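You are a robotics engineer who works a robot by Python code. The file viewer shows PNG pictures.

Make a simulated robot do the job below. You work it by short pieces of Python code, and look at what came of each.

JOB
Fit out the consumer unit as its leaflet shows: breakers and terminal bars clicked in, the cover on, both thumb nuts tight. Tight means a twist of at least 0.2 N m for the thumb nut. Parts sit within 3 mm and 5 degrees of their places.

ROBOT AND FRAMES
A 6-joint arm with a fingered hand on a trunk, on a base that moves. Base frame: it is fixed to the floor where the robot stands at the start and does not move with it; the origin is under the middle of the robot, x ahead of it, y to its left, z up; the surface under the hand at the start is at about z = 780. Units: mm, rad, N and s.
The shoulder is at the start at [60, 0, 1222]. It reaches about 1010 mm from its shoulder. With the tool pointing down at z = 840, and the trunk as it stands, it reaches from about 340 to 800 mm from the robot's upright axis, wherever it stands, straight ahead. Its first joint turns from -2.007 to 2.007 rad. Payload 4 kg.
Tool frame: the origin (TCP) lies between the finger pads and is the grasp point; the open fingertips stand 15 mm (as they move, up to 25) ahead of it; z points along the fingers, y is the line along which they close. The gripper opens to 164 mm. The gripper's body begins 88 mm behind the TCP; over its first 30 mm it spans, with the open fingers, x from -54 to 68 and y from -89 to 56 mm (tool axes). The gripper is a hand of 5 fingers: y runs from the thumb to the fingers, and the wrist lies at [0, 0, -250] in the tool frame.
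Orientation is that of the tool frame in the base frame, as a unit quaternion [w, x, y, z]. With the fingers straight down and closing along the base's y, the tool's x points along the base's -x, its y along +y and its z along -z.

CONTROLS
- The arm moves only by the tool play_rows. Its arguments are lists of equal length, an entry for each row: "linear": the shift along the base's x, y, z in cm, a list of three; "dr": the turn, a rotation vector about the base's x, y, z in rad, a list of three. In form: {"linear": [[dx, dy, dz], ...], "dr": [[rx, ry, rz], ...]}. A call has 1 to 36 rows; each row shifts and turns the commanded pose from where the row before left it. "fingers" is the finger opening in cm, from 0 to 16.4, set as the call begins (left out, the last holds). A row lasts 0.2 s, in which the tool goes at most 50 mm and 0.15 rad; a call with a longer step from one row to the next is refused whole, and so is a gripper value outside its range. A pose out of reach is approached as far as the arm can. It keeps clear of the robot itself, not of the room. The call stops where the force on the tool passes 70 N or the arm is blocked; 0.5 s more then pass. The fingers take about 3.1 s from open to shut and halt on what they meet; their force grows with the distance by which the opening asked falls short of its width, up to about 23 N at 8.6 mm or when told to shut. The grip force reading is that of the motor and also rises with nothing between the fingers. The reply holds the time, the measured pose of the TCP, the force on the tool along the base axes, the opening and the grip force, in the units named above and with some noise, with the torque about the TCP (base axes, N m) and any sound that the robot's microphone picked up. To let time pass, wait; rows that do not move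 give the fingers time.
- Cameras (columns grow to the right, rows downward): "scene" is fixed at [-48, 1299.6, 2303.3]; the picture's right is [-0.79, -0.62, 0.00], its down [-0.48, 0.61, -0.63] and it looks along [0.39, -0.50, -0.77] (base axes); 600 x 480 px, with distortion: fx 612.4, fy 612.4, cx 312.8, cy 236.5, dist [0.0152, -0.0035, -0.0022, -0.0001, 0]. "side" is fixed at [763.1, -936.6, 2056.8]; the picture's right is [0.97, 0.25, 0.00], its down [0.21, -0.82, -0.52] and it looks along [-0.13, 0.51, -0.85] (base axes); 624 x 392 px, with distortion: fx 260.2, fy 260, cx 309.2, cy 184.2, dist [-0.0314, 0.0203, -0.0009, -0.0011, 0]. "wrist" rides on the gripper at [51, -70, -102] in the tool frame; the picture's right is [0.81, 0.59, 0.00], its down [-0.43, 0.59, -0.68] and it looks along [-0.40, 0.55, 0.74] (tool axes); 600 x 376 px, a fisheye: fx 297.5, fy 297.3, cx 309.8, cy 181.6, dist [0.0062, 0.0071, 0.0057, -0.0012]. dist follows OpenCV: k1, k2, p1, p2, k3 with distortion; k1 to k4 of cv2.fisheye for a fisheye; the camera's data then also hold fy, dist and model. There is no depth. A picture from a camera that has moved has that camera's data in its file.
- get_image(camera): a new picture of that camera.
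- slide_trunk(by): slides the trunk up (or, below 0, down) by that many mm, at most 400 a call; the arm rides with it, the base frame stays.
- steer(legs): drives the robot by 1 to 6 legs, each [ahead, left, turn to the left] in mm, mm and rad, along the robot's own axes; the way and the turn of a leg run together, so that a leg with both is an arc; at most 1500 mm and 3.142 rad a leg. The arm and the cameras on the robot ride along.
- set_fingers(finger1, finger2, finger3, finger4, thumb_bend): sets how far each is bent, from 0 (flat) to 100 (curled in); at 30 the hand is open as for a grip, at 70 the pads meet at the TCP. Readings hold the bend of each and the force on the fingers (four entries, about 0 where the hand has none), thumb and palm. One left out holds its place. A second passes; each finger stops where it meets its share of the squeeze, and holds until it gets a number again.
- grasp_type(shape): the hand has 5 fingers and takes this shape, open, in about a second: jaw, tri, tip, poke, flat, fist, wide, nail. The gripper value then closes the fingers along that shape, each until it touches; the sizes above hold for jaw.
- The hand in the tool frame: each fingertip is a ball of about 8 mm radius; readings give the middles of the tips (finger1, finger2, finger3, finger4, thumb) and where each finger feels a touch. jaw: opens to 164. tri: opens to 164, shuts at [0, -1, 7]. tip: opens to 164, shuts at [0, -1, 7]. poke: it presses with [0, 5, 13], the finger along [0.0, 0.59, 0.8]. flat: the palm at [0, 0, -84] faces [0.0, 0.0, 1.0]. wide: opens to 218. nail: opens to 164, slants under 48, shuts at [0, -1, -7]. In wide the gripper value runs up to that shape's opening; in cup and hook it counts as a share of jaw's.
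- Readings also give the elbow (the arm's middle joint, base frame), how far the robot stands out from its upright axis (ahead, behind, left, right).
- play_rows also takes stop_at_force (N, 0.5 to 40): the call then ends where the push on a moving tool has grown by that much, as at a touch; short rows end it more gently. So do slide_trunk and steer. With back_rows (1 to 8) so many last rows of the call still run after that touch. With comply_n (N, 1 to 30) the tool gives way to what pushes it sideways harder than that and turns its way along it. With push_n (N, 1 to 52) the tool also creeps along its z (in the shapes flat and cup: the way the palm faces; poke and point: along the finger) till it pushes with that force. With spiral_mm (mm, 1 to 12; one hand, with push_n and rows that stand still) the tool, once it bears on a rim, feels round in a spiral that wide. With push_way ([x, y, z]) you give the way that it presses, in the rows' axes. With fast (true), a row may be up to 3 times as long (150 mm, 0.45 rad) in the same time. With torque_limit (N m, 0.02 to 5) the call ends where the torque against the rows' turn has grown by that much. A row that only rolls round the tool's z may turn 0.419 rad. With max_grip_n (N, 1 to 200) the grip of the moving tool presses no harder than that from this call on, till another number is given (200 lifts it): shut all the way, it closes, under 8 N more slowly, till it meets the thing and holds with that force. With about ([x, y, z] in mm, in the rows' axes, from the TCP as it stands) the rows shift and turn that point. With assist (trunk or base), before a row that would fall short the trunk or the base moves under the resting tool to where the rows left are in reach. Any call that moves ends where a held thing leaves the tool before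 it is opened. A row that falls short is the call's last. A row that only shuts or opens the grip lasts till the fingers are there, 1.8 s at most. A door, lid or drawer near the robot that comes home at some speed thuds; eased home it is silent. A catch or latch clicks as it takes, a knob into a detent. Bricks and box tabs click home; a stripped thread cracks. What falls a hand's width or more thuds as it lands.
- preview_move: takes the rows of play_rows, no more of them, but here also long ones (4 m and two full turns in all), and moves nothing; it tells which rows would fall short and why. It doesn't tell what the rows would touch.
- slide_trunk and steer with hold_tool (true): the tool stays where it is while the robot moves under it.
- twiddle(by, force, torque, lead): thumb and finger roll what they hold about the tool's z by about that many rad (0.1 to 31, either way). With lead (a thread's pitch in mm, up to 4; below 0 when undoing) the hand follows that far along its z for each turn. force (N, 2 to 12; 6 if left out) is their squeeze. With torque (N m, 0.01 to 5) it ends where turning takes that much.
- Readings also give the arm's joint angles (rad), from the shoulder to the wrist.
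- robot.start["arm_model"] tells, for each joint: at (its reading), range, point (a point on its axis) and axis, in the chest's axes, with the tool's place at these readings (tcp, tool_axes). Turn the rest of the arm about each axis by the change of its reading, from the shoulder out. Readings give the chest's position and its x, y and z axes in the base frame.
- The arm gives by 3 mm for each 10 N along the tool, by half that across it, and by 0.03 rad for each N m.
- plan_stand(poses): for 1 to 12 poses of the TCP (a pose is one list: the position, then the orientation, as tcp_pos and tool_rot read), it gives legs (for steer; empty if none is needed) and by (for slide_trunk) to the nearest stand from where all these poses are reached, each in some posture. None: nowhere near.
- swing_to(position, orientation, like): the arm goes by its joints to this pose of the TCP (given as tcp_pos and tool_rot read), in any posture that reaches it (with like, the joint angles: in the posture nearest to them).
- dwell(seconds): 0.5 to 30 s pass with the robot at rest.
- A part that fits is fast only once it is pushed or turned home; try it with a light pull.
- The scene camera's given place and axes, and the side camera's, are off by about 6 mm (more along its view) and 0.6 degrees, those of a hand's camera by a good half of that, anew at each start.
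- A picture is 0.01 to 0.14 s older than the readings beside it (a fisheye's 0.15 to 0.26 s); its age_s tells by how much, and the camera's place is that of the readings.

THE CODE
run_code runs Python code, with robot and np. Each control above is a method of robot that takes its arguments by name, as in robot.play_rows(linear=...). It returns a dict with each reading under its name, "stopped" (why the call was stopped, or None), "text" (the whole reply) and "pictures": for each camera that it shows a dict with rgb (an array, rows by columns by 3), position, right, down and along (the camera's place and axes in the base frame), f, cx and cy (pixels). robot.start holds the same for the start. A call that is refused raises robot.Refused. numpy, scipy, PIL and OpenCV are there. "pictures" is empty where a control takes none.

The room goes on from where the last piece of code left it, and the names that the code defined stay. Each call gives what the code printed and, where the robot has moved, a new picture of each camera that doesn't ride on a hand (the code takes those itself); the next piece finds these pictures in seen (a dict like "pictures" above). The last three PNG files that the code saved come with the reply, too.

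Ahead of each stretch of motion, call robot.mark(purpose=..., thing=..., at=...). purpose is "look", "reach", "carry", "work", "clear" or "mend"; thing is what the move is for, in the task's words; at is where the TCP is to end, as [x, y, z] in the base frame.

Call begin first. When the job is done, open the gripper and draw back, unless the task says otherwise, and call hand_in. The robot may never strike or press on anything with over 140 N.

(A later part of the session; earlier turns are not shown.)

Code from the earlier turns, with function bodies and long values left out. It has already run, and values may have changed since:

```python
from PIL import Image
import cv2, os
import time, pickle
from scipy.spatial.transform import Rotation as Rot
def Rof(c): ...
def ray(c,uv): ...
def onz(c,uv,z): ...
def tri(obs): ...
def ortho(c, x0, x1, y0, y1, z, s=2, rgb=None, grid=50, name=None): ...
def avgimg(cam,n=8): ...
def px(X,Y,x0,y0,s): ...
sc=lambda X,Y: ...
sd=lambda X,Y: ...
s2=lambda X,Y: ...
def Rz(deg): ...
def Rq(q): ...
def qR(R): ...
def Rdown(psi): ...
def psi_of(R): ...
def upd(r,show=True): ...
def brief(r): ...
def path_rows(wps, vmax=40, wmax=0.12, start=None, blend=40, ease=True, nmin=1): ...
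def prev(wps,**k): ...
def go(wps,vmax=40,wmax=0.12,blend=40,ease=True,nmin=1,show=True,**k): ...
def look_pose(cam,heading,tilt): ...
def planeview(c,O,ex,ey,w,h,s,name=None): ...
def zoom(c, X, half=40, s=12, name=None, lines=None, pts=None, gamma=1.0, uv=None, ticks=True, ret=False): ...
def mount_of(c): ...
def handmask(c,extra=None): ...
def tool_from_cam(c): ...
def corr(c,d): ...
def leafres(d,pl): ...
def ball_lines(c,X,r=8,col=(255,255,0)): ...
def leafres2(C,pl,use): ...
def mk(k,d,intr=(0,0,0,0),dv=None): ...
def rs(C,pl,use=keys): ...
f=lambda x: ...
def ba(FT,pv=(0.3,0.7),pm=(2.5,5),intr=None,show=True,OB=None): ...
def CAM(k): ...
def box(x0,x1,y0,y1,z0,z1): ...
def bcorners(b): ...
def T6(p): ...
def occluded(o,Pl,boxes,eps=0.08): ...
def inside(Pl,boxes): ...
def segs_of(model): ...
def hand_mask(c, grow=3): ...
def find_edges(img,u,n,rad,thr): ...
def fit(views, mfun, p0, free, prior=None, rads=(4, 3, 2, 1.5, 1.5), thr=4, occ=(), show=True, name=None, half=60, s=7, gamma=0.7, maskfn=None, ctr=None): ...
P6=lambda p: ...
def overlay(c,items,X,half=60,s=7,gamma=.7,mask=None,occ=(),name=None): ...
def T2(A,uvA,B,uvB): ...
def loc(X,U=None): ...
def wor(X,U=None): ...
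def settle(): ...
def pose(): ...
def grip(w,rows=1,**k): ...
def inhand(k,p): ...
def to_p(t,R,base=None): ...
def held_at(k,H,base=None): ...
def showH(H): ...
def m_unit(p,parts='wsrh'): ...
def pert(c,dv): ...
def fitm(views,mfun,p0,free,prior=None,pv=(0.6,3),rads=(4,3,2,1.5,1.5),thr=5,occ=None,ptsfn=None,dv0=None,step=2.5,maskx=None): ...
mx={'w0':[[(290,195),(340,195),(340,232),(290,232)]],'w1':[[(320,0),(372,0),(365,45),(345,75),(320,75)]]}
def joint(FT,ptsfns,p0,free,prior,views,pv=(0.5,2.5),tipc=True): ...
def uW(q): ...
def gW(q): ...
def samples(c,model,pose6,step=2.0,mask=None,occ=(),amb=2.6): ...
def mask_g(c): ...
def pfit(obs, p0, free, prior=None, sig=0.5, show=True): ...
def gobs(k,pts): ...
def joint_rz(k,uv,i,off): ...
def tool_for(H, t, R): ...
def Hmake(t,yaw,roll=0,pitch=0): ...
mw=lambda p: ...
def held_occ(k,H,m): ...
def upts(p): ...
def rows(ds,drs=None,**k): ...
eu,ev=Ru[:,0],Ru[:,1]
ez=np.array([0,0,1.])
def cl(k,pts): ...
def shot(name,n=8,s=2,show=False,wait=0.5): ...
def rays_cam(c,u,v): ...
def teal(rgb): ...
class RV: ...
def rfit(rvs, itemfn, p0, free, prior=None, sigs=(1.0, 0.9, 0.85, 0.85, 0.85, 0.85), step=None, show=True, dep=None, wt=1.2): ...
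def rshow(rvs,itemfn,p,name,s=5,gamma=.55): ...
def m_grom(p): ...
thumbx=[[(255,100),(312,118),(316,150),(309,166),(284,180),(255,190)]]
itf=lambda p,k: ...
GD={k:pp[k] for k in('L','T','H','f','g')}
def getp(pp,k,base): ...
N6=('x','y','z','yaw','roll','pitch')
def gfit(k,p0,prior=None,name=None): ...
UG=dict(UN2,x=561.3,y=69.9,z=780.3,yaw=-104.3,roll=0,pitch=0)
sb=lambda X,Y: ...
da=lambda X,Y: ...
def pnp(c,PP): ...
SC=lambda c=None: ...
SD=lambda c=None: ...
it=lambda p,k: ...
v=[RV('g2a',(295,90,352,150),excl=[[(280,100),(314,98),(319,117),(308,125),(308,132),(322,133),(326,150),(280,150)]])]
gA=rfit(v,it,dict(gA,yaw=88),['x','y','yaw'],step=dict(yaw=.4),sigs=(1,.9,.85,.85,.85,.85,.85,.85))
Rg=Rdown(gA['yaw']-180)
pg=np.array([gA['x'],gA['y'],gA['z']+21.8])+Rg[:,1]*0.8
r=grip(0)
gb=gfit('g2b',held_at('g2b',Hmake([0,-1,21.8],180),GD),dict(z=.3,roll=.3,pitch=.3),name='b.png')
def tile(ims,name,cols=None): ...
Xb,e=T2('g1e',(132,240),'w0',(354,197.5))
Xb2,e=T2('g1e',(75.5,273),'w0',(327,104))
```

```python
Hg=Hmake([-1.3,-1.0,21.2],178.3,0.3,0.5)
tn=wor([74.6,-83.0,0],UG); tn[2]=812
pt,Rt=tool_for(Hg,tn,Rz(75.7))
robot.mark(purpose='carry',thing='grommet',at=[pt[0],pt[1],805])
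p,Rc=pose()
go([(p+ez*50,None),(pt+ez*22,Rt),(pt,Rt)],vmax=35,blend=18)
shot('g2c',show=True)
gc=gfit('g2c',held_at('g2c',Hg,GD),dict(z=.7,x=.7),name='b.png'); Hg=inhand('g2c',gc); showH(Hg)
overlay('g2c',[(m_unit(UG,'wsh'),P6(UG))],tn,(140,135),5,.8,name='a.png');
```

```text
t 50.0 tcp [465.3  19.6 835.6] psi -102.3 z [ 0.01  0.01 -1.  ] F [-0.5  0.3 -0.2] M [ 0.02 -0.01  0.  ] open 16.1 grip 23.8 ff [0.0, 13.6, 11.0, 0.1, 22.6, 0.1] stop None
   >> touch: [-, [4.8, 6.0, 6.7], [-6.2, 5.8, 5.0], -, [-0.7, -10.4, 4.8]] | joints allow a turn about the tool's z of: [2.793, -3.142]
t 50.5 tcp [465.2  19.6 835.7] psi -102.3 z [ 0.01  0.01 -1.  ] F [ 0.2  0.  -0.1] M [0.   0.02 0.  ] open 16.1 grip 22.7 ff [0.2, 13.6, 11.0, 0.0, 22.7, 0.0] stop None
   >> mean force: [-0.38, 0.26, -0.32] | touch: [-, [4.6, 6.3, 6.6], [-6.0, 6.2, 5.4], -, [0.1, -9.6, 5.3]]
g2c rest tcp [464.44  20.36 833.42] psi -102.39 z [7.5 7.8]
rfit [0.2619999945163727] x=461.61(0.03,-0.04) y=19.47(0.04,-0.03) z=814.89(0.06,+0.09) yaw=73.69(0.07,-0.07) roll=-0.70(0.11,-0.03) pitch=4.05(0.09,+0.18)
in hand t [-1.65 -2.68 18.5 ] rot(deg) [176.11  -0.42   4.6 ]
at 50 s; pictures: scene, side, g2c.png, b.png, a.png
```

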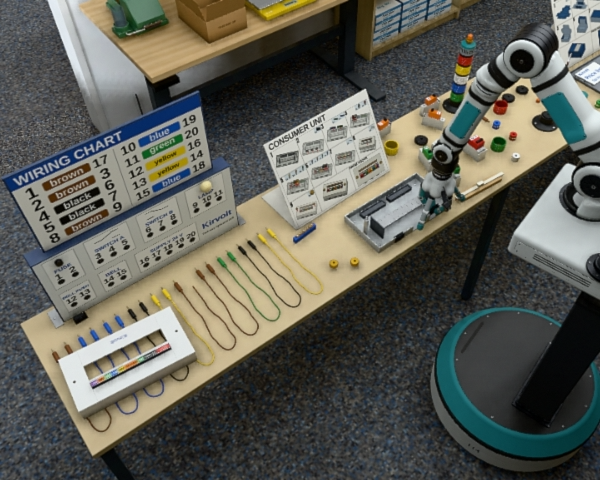

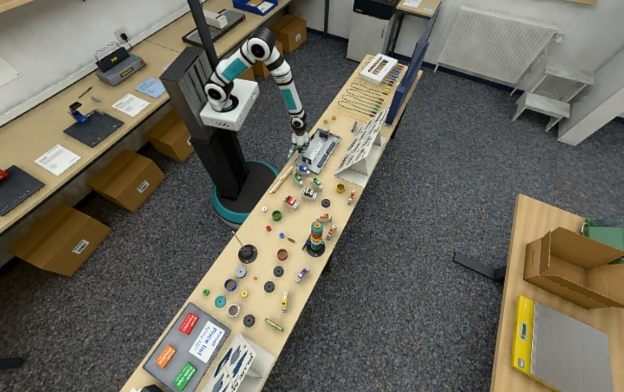

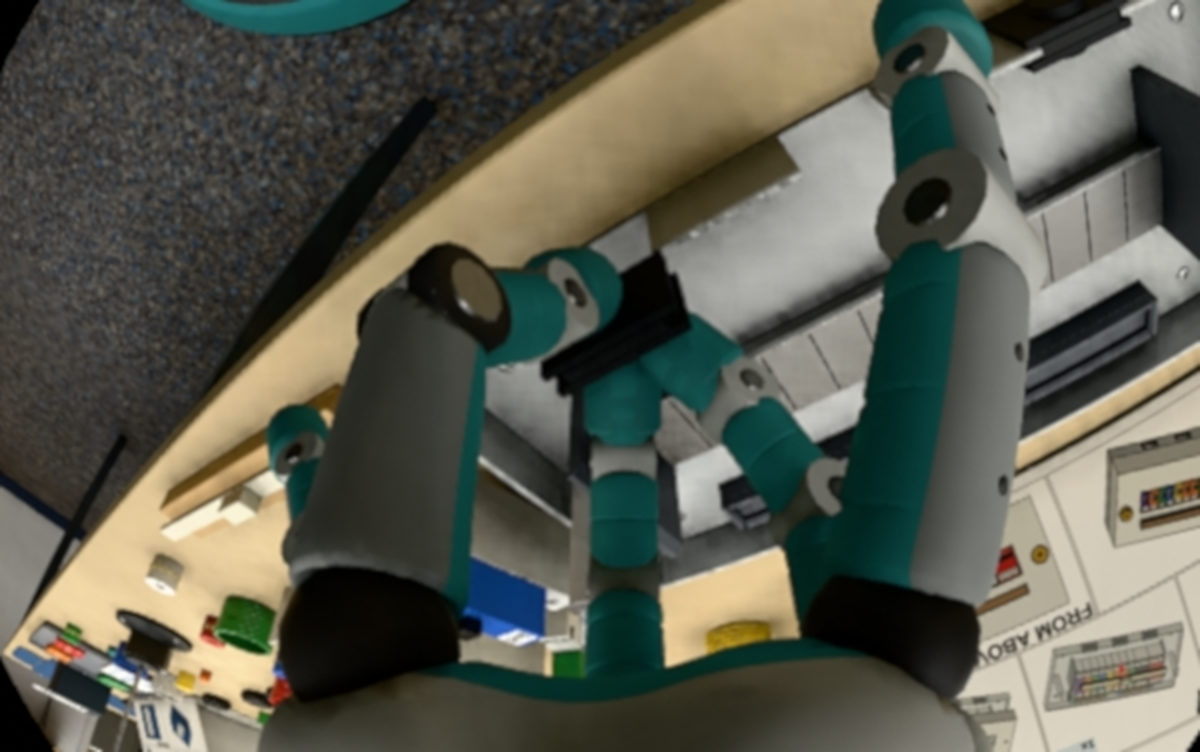

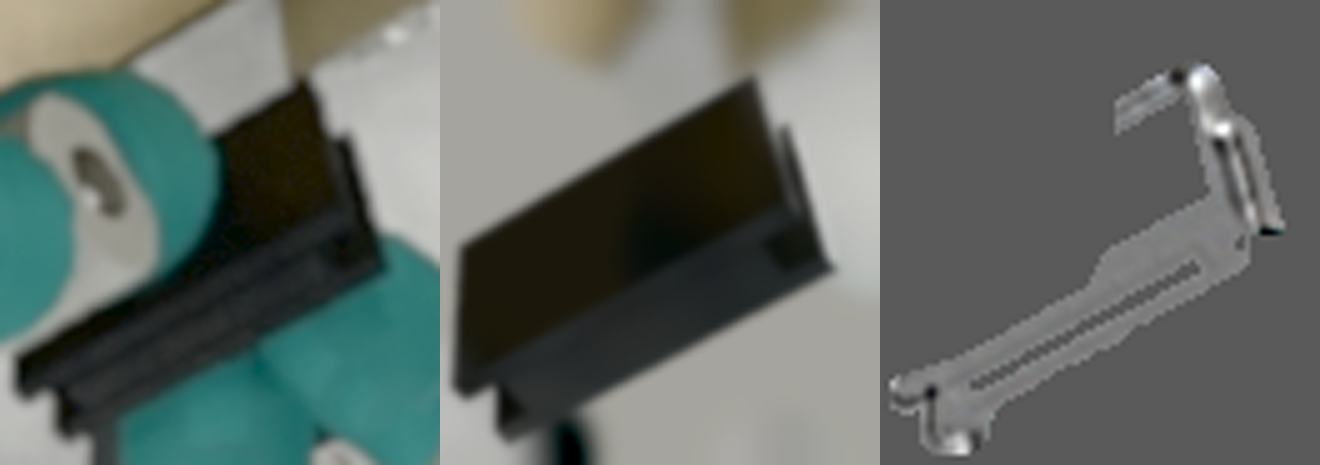

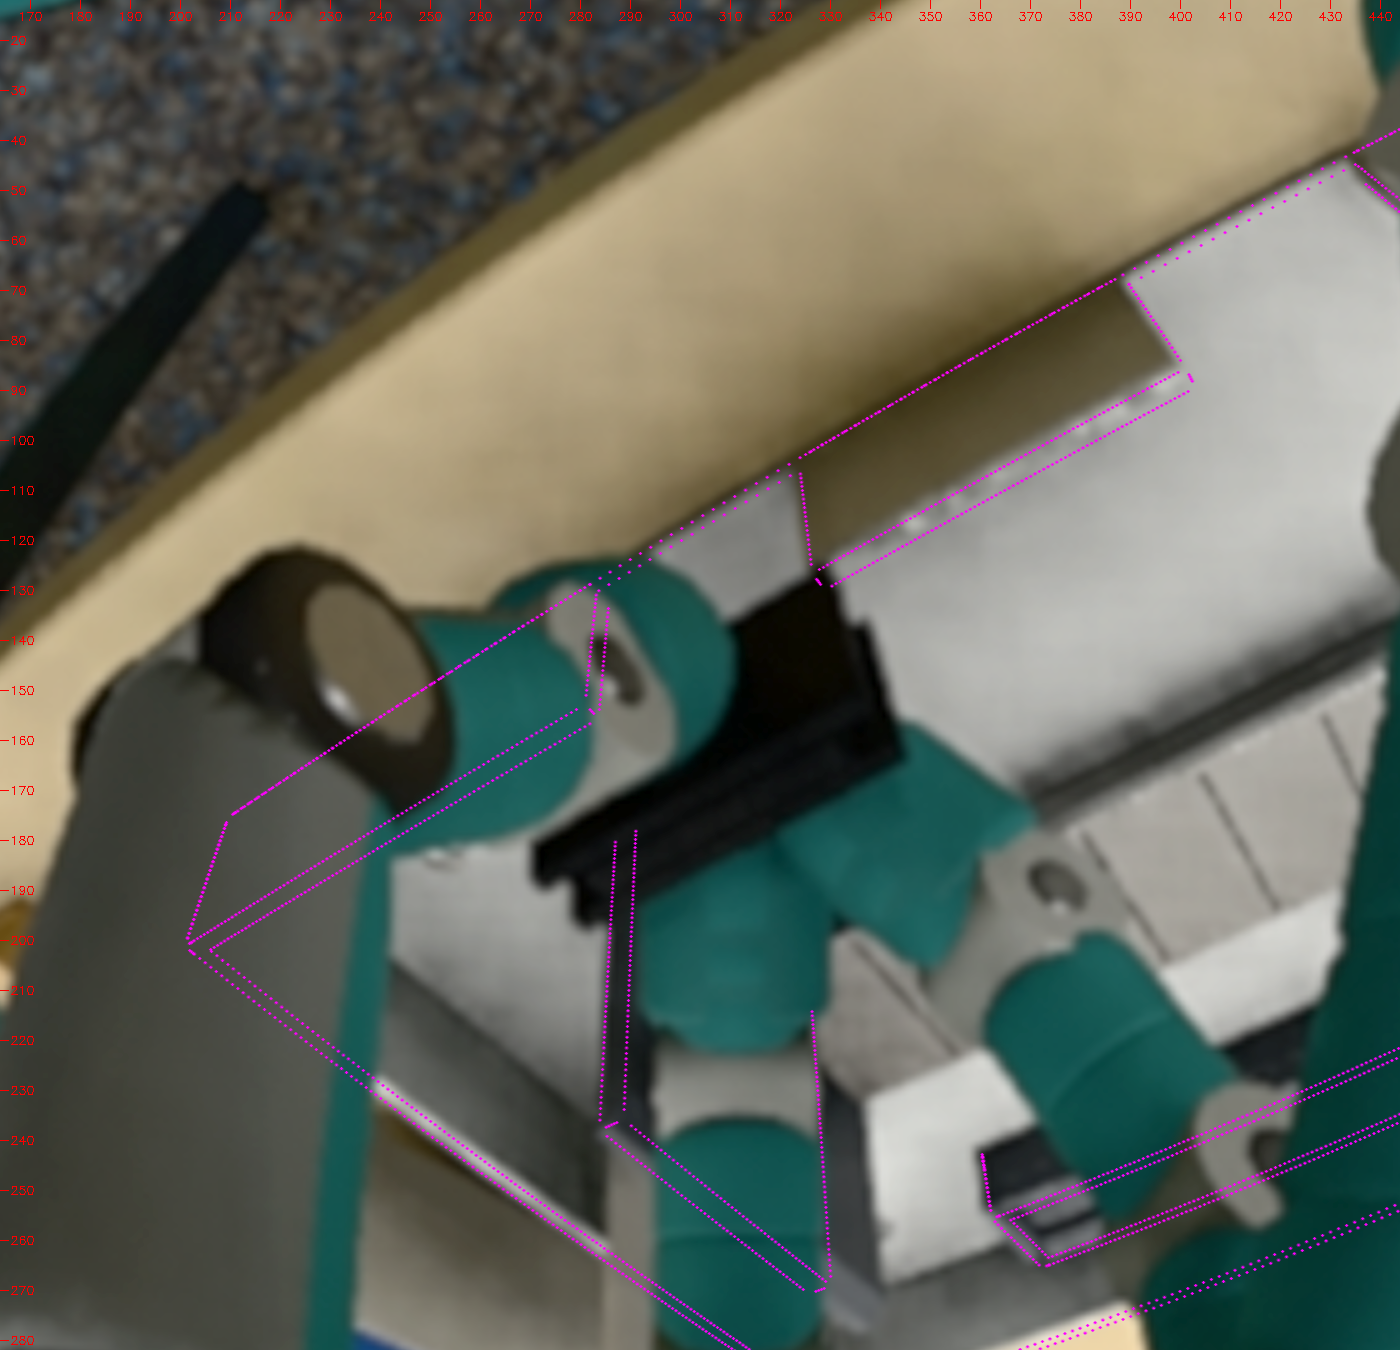

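```python
def m_unit(p,parts='wsrh'):
    L,W,H,t,fl=p['L']/2,p['W']/2,p['H'],p['t'],p['fl']; n=p['nw']/2; q=p['np']; B=[box(-L,L,-W,W,0,fl)]; E=[]
    if 'w' in parts:
        B+=[box(-L,-L+t,-W,W,0,H),box(L-t,L,-W,W,0,H),box(-L,L,W-t,W,0,H)]
        for a,b in((-L,-q-n),(-q+n,-n),(n,q-n),(q+n,L)): B.append(box(a,b,-W,-W+t,0,H))
    if 's' in parts:
        for s_ in(-1,1):
            a,b=sorted([s_*p['si'],s_*(p['si']+p['st'])]); B.append(box(a,b,p['sf'],p['sb'],0,p['sh']))
    if 'r' in parts: B.append(box(-p['si'],p['si'],p['rv']-p['rw']/2,p['rv']+p['rw']/2,p['rz']-p['rt'],p['rz']))
    if 'h' in parts:
        for s_ in(-1,1):
            cx,hl,hw,ht,hh,hy=s_*p['hx'],p['hl']/2,p['hw']/2,p['ht'],p['hh'],p['hy']
            B+=[box(cx-hl,cx+hl,hy-hw,hy+hw,0,p['hf']),box(cx-hl,cx+hl,hy-hw,hy-hw+ht,0,hh),box(cx-hl,cx+hl,hy+hw-ht,hy+hw,0,hh),box(cx-hl,cx-hl+ht,hy-hw,hy+hw,0,hh),box(cx+hl-ht,cx+hl,hy-hw,hy+hw,0,hh)]
    return B,E
UG.update(sf=UG['ry']-UG['sw']/2,sb=12,rv=0,rz=15,rt=1.2,rw=35,hf=10)
c=CAM('g2c')
print('stop back top',loc(onz(c,(339,280),780.3+54.2),UG))
for z in (10,13,16,20,25):
    print(z,'rail front/back',[loc(onz(CAM(k),uv,780.3+z),UG)[1].round(1) for k,uv in (('g2c',(420,153)),('g2c',(420,196.5)),('g1e',(380,145)),('g1e',(400,175.5)),('g1a',(10,119.5)),('g1a',(20,152)),('w1',(440,73)),('w1',(420,88.5)))])
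zoom(c,None,(75,110),6,'a.png',uv=(530,120));
```

```text
stop back top [112.39  15.32  54.2 ]
10 rail front/back [np.float64(-23.5), np.float64(16.5), np.float64(-21.4), np.float64(16.7), np.float64(-23.4), np.float64(13.4), np.float64(-25.5), np.float64(10.4)]
13 rail front/back [np.float64(-26.2), np.float64(13.0), np.float64(-23.6), np.float64(13.8), np.float64(-23.6), np.float64(12.6), np.float64(-26.1), np.float64(9.5)]
16 rail front/back [np.float64(-28.9), np.float64(9.5), np.float64(-25.8), np.float64(10.9), np.float64(-23.8), np.float64(11.8), np.float64(-26.7), np.float64(8.6)]
20 rail front/back [np.float64(-32.5), np.float64(4.9), np.float64(-28.8), np.float64(7.1), np.float64(-24.0), np.float64(10.8), np.float64(-27.4), np.float64(7.4)]
25 rail front/back [np.float64(-37.0), np.float64(-1.0), np.float64(-32.5), np.float64(2.4), np.float64(-24.3), np.float64(9.6), np.float64(-28.4), np.float64(5.9)]
a.png origin (455, 10) scale 6
at 50 s; pictures: a.png
```

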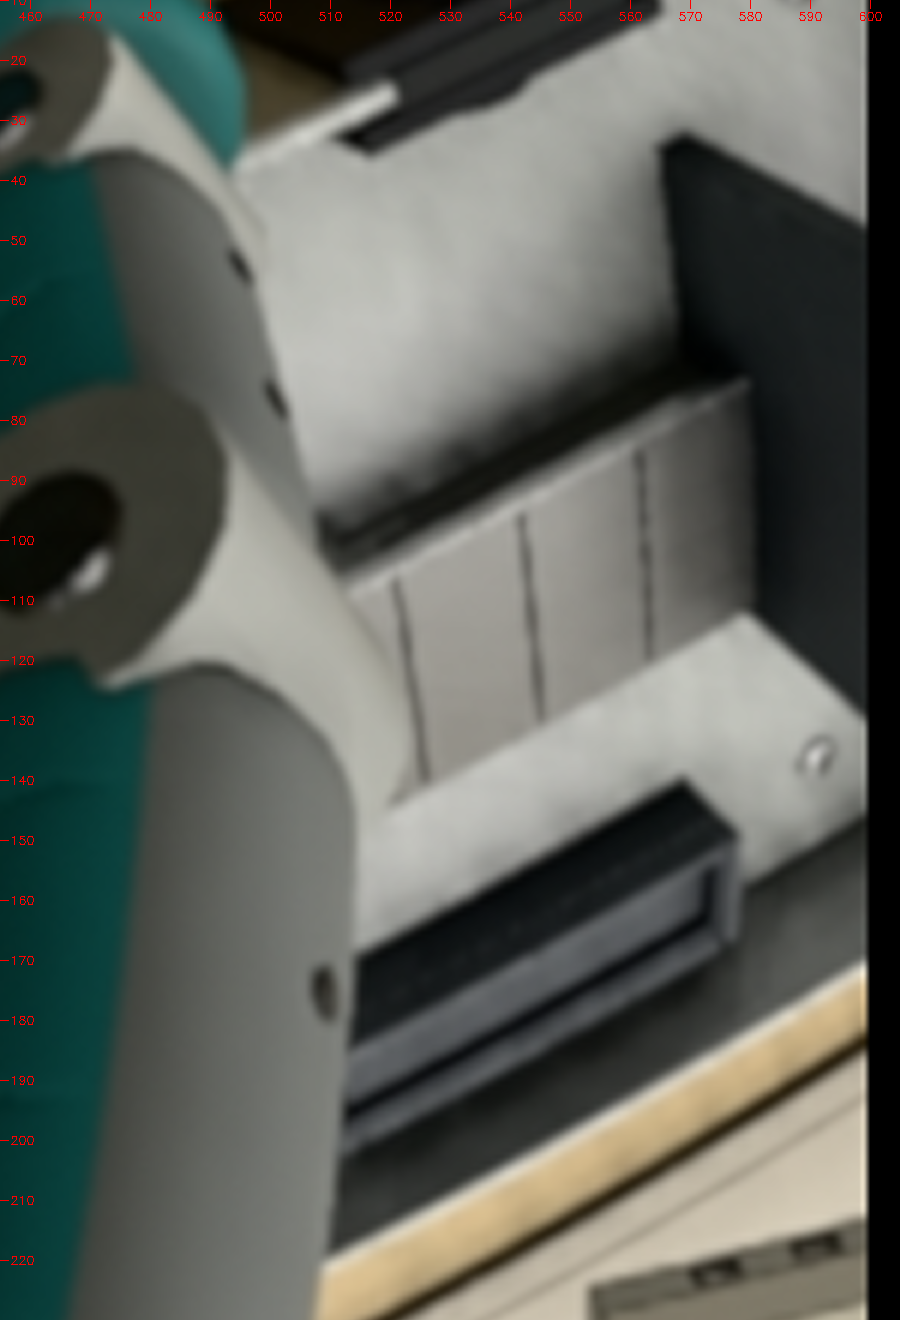

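```python
UG.update(sb=14,rv=-6,rz=13)
gm=[[(262,110),(352,110),(355,170),(290,205),(262,200)]]
VV=['g2c','g1e','g1f','g1i','g1k','g1l','g1o','g1a','g1d','g2a','w1','w0']
mx2=dict(mx); 
for k in VV[:7]: mx2[k]=gm
mx2['g2c']=gm+[[(490,0),(570,0),(570,20),(515,42),(490,40)],[(280,235),(297,235),(297,330),(280,330)],[(230,270),(295,290),(295,330),(230,330)]]
mx2['g1a']=[[(30,135),(85,88),(98,105),(40,165)]]
def upts2(p): return [o for o in upts(dict(p,ry=(p['sf']+p['sb'])/2,sw=p['sb']-p['sf'])) if not (abs(o[1][1]-p['sb'])<1e-6)]
FR2=['x','y','z','yaw','L','W','H','nw','np','si','st','sf','sb','sh','hx','hl','hw','hh','hy','rv','rz','rw','ht','t']
t0=time.time()
UF,dvF,CF=fitm(VV,m_unit,UG,FR2,pv=(1.0,2.5),rads=(3,2,1.5),prior=dict(z=.7,rw=.5,ht=.5,t=.3),maskx=mx2,ptsfn=upts2,step=4)
print(time.time()-t0)
overlay(CF[0],[(m_unit(UF),P6(UF))],None if False else onz(CF[0],(420,150),790),(190,150),4.5,.8,name='a.png');
```

```text
n [144, 208, 196, 182, 205, 201, 191, 142, 127, 160, 93, 99] cost 89.6 x=560.76(0.50) y=69.82(0.50) z=779.81(0.44) yaw=-104.20(0.07) L=318.53(0.79) W=168.37(0.74) H=27.75(0.21) nw=30.24(0.62) np=74.93(0.45) si=108.54(0.30) st=4.91(0.15) sf=-48.90(0.45) sb=11.99(0.53) sh=54.47(0.49) hx=57.79(0.22) hl=95.96(0.56) hw=21.56(0.52) hh=18.05(0.77) hy=60.05(0.48) rv=-7.38(0.53) rz=16.30(0.50) rw=34.74(0.37) ht=2.49(0.49) t=2.14(0.11)
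    g2c [ 0.08 -0.07  0.88  0.44 -0.27 -1.35]
    g1e [-0.21  0.02  0.07  0.27  0.19 -0.31]
    g1f [ 0.62 -0.9   1.68  1.99 -0.39 -0.26]
    g1i [ 0.31  0.63 -0.65 -1.98 -0.92 -0.77]
    g1k [ 1.05  0.14 -0.31 -0.26 -1.12 -0.52]
    g1l [-0.4   1.07 -0.87  0.24 -1.42  1.59]
    g1o [ 0.44 -0.56 -0.2   0.17 -0.43  0.11]
    g1a [-0.9  -0.16  0.13 -1.35  1.46 -0.65]
    g1d [-0.98  0.16 -0.11  0.38  1.19 -1.77]
    g2a [ 0.12 -0.08  0.23  1.26 -0.11  0.07]
    w1 [ 0.24 -0.39 -0.    0.11  1.13  0.34]
    w0 [-0.35  0.16  0.15  0.66 -1.77  0.21]
21.566773653030396
at 50 s; pictures: a.png
```

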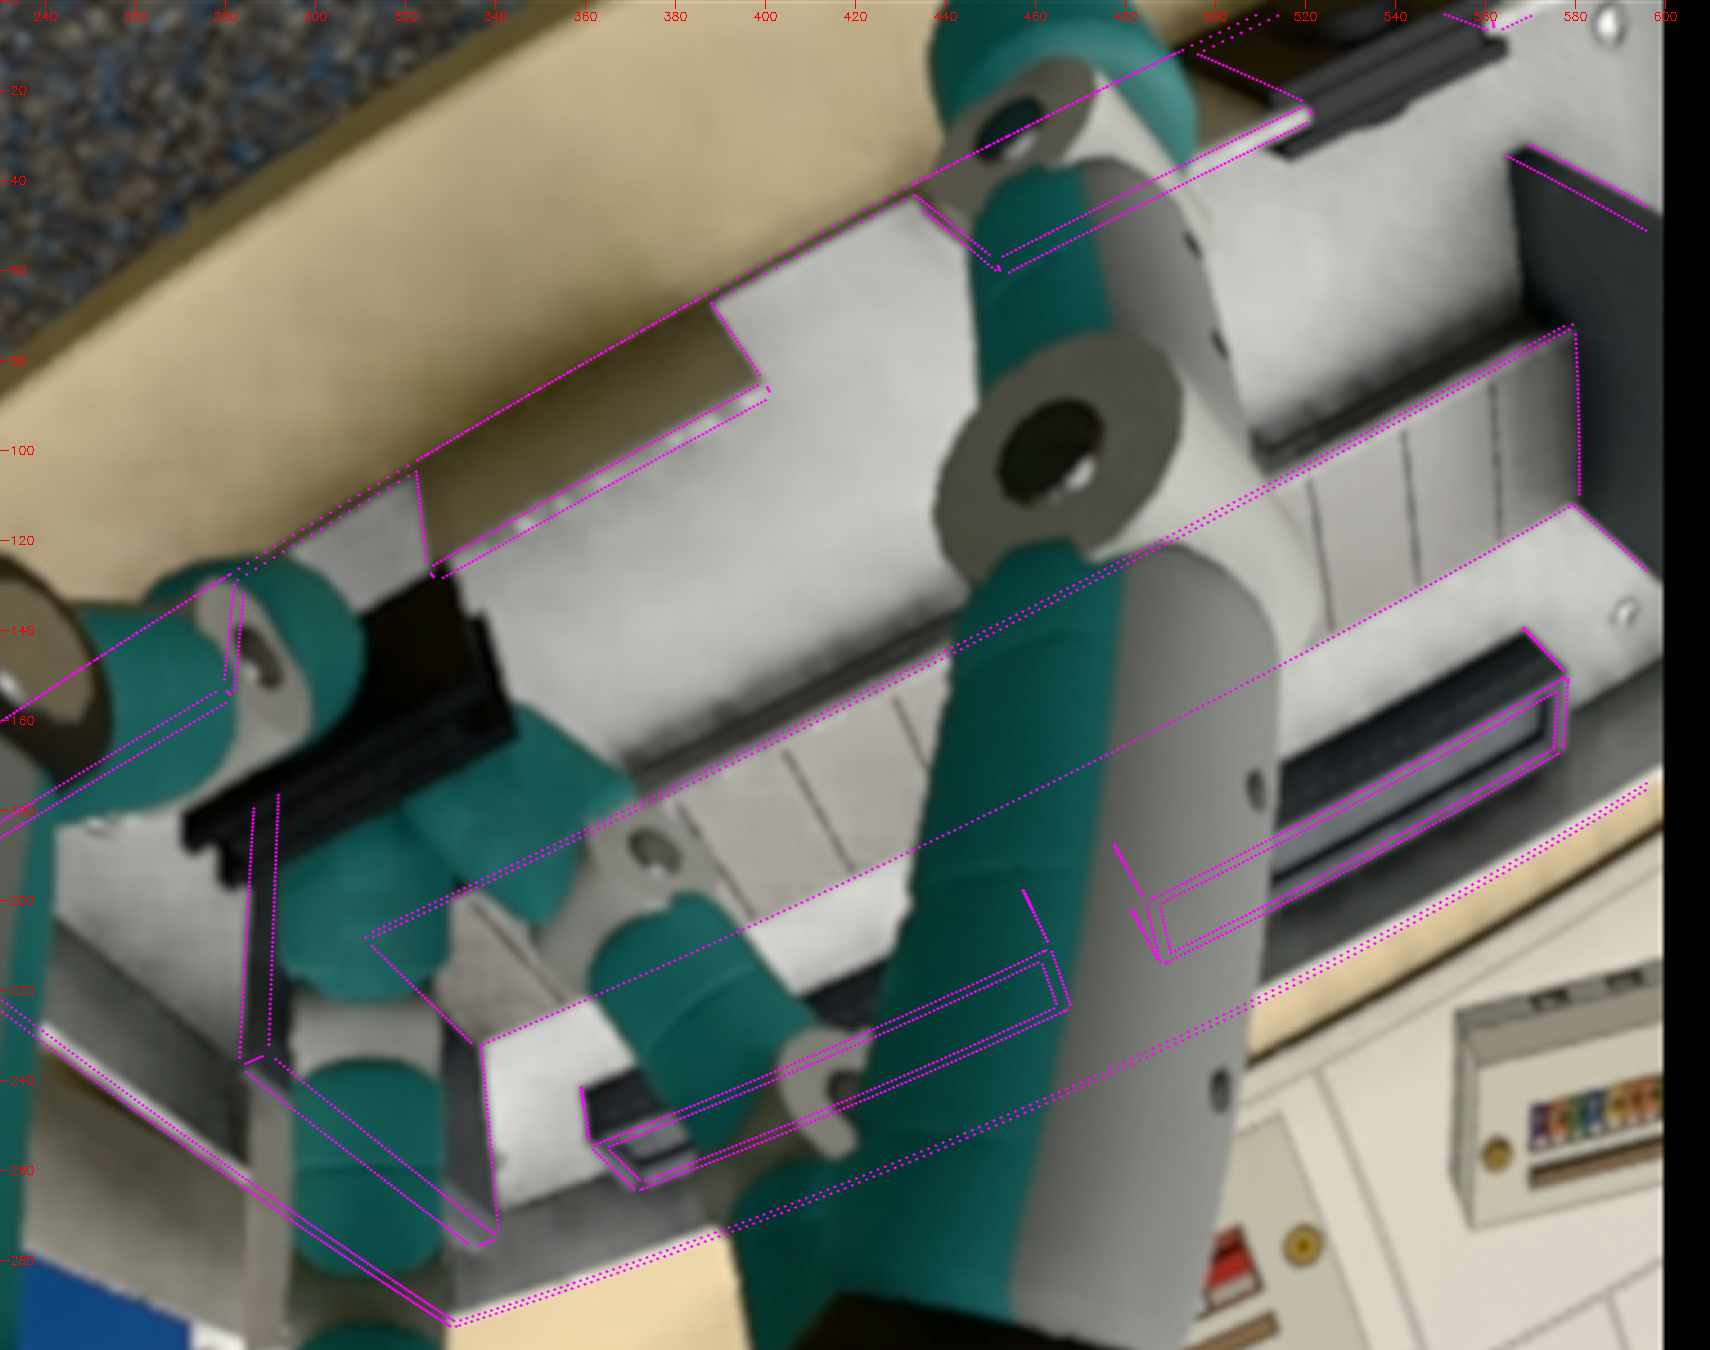

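```python
def unit_in(k,dv,U=None):
    # unit pose as seen from the unperturbed camera of view k
    c=CAM(k); t,R=T6(P6(U or UF)); Q=Rot.from_rotvec(dv[3:]/1000).as_matrix()   # perturbed cam axes = Q @ Rof
    Rc=Rof(c); Rw=Rc.T@Q@Rc; return to_p(c['position']+Rw@(t-c['position']-dv[:3]),Rw@R,U or UF)
def ufit(k,maskx=None,occ=None,parts='wsrh',rads=(4,3,2,1.5,1.5),pv=(1.5,2),name=None,U=None,ctr=None,half=(190,150),s=4):
    U=U or UF; mf=lambda p:m_unit(p,parts)
    _,dv,C=fitm([k],mf,U,[],pv=pv,rads=rads,maskx={k:maskx or []},occ={k:occ or []},step=2.5)
    u=unit_in(k,dv[0],U)
    if name: overlay(k,[(mf(u),P6(u))]+list(occ or []),ctr if ctr is not None else onz(CAM(k),(370,160),800),half,s,.8,name=name)
    return u
uc=ufit('g2c',mx2['g2c'],rads=(2,1.5))
v=[RV('g2c',(262,112,356,205),excl=thumbx+[[(283,194),(296,186),(300,210),(283,210)]])]
gc=rfit(v,it,gc,list(N6),dict(z=1,x=1),step=dict(yaw=.4,roll=.4,pitch=.4),sigs=(1,.9,.85,.85,.85,.85,.85,.85)); rshow(v,it,gc,'a.png'); Hg=inhand('g2c',gc); showH(Hg)
gp=pfit(gobs('g2c',[(329.2,124.7),(337.3,135.8),(345.6,163.3),(269.7,187),(278.8,197.3)]),gc,list(N6),dict(x=1,z=2,yaw=5,roll=3,pitch=5)); showH(inhand('g2c',gp))
def corners(g,u):
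    t,R=T6(P6(g)); return np.array([loc(t+R@[s_*14.05,0,0],u) for s_ in(1,-1)])
print(corners(gc,uc),corners(gp,uc),'notch',UF['np']-15.1,UF['np']+15.1,'wall',-UF['W']/2+UF['t']/2)
```

```text
n [223] cost 4.4 
    g2c [ 0.08 -0.06  1.08  0.1   0.11 -1.21]
rfit [0.25200000405311584] x=461.36(0.03,-0.04) y=19.40(0.03,+0.02) z=815.25(0.05,+0.06) yaw=73.52(0.07,-0.01) roll=-0.42(0.11,+0.05) pitch=4.52(0.08,-0.01)
in hand t [-1.77 -2.9  18.14] rot(deg) [175.94  -0.14   5.07]
pfit x=462.18(0.37) y=18.25(0.35) z=813.76(0.59) yaw=72.96(0.80) roll=-2.15(0.91) pitch=4.42(0.78) res [0.6, 0.4, -0.9, -0.7, 0.1, 0.3, -1.1, -0.9, 1.1, 0.9]
in hand t [-2.73 -1.87 19.63] rot(deg) [175.37  -1.87   4.97]
[[ 59.32 -83.33  35.43]
 [ 87.31 -84.47  37.63]] [[ 60.24 -82.12  33.96]
 [ 88.22 -83.53  36.11]] notch 59.825819061020574 90.02581906102057 wall -83.11801727722401
at 50 s; pictures: a.png
```

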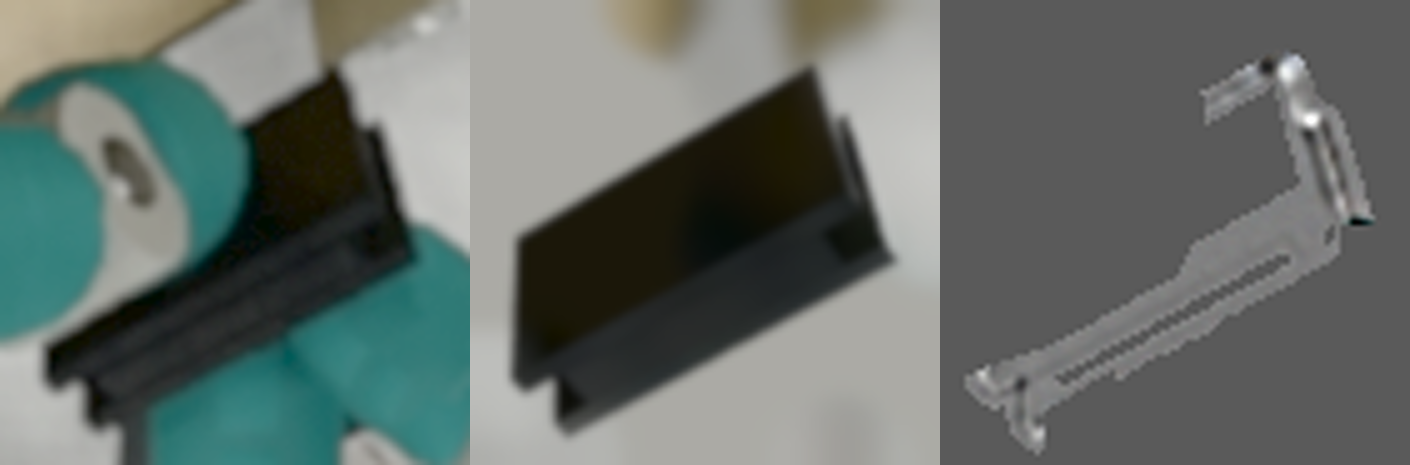

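```python
Hg=Hmake([-2.45,-2.2,19.2],175.55,-1.3,5.0)
tg=wor([74.7,-83.1,30.3],uc); pt,Rt=tool_for(Hg,tg,T6([0,0,0,uc['yaw']+180,0,0.7])[1])
go([(pt,Rt)],vmax=2,wmax=0.03,blend=0,ease=False)
shot('g2d')
ud=ufit('g2d',mx2['g2c'],rads=(3,2,1.5))
overlay('g2d',[(m_unit(ud,'ws'),P6(ud)),(m_grom(GD),P6(held_at('g2d',Hg)))],tg+ez*10,(60,60),11,.55,name='a.png');
zoom(CAM('g2d'),None,(50,50),12,'b.png',uv=(312,155),gamma=.55);
```

```text
t 51.5 tcp [465.7  16.5 829.5] psi -100.2 z [ 0.    0.08 -1.  ] F [-0.4 -0.8  0.2] M [-0.02 -0.01  0.01] open 16.1 grip 23.0 ff [0.1, 13.3, 11.3, 0.0, 23.3, 0.0] stop None
   >> touch: [-, [5.1, 6.0, 7.3], [-6.1, 5.8, 5.7], -, [0.1, -10.0, 4.5]] | joints allow a turn about the tool's z of: [3.142, -2.793]
t 52.0 tcp [465.8  16.3 829.6] psi -100.2 z [ 0.    0.08 -1.  ] F [-0.3  0.6  0.2] M [-0.01 -0.02  0.  ] open 16.2 grip 22.8 ff [0.0, 12.9, 11.5, 0.1, 23.4, 0.1] stop None
   >> mean force: [-0.01, -0.29, 0.77] | touch: [-, [5.6, 5.6, 6.9], [-5.4, 6.1, 5.9], -, [-0.3, -9.4, 5.7]]
g2d rest tcp [465.32  16.29 830.31] psi -100.18 z [ 2.1 76.7]
n [224] cost 5.4 
    g2d [-0.21  1.37 -1.35 -1.04  0.06 -1.26]
b.png origin (262, 105) scale 12
at 52 s; pictures: scene, side, a.png, b.png
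```

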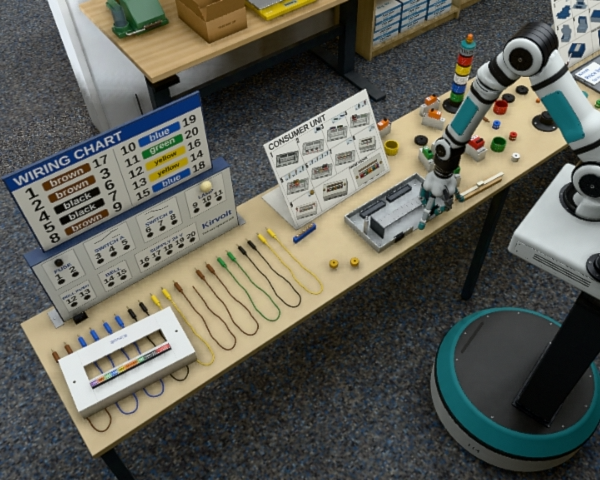

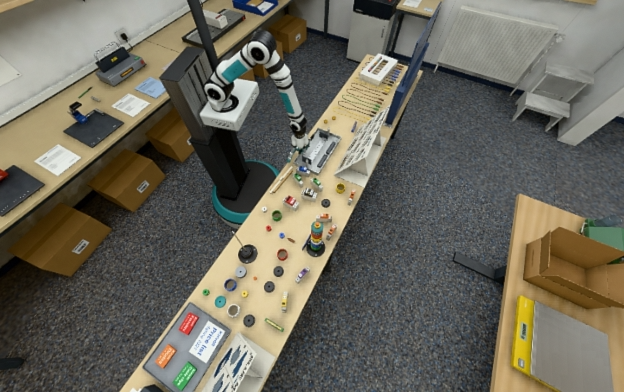

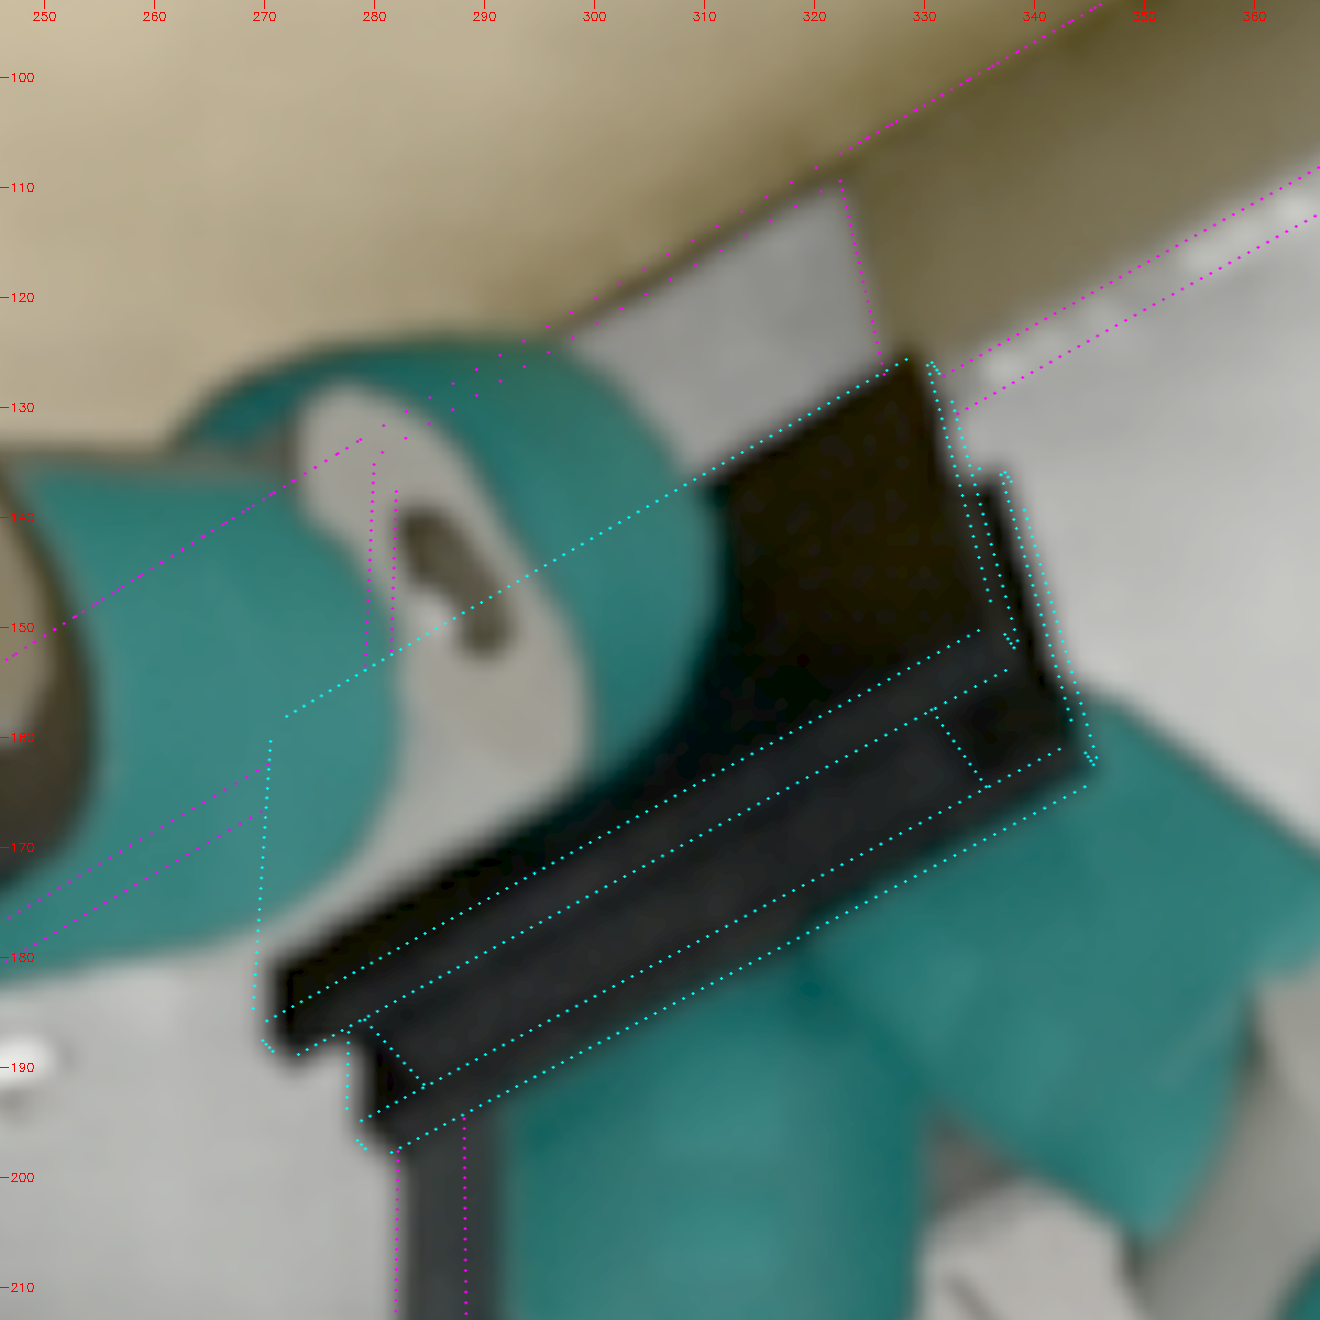

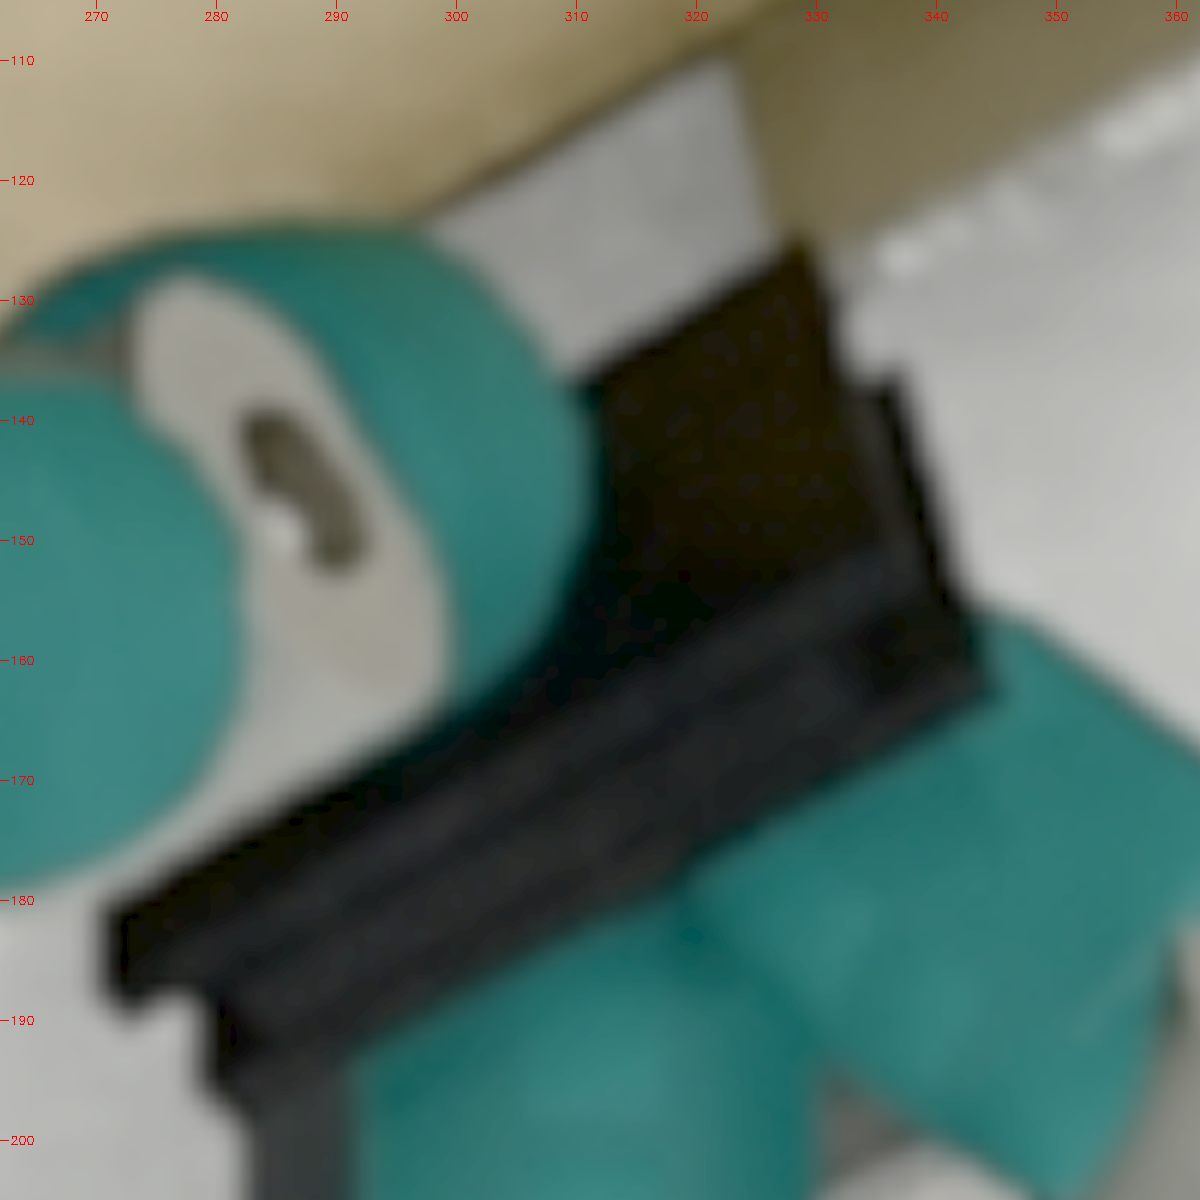

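```python
C=corners(held_at('g2d',Hg),ud); print(C)
m=C.mean(0); d=eu*(74.7-m[0])+ev*(-83.1-m[1]); print(d)
robot.mark(purpose='work',thing='grommet',at=(pt-ez*27).tolist())
r=rows([d-ez*0.3]+[-ez*1.0]*5+[-ez*1.7]*8,stop_at_force=11)
shot('g2e')
zoom(CAM('g2e'),None,(110,90),6,'a.png',uv=(330,160),gamma=.6);
```

```text
[[ 61.04 -82.28  29.6 ]
 [ 89.14 -82.5   29.92]]
[-0.59  0.55  0.  ]
t 54.1 tcp [464.6  17.4 828. ] psi -100.2 z [ 0.    0.08 -1.  ] F [1.  1.3 2.8] M [-0.03  0.01  0.02] open 17.0 grip 22.6 ff [0.1, 12.9, 11.9, 0.0, 23.9, 0.1] stop stopped in row 8: the force on the tool changed by as much as was asked; the commanded pose now lies on the row's line, as far along as the tool got
   >> touch: [-, [5.7, 6.2, 6.1], [-6.4, 5.3, 4.3], -, [0.0, -10.7, 5.2]] | joints allow a turn about the tool's z of: [3.142, -2.793] | stopped in row 8: the force on the tool changed by as much as was asked; the commanded pose now lies on the row's line, as far along as the tool got
t 54.6 tcp [464.6  17.4 828. ] psi -100.1 z [ 0.    0.08 -1.  ] F [0.4 1.9 3.7] M [0.01 0.01 0.  ] open 17.0 grip 22.9 ff [0.1, 12.9, 11.9, 0.1, 23.8, 0.1] stop None
   >> mean force: [0.54, 1.7, 3.58] | touch: [-, [5.7, 5.8, 6.1], [-6.1, 4.9, 4.9], -, [0.0, -11.0, 5.2]]
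g2e rest tcp [463.76  17.91 827.81] psi -100.28 z [ 1.6 75.9]
a.png origin (220, 70) scale 6
at 55 s; pictures: scene, side, a.png
```

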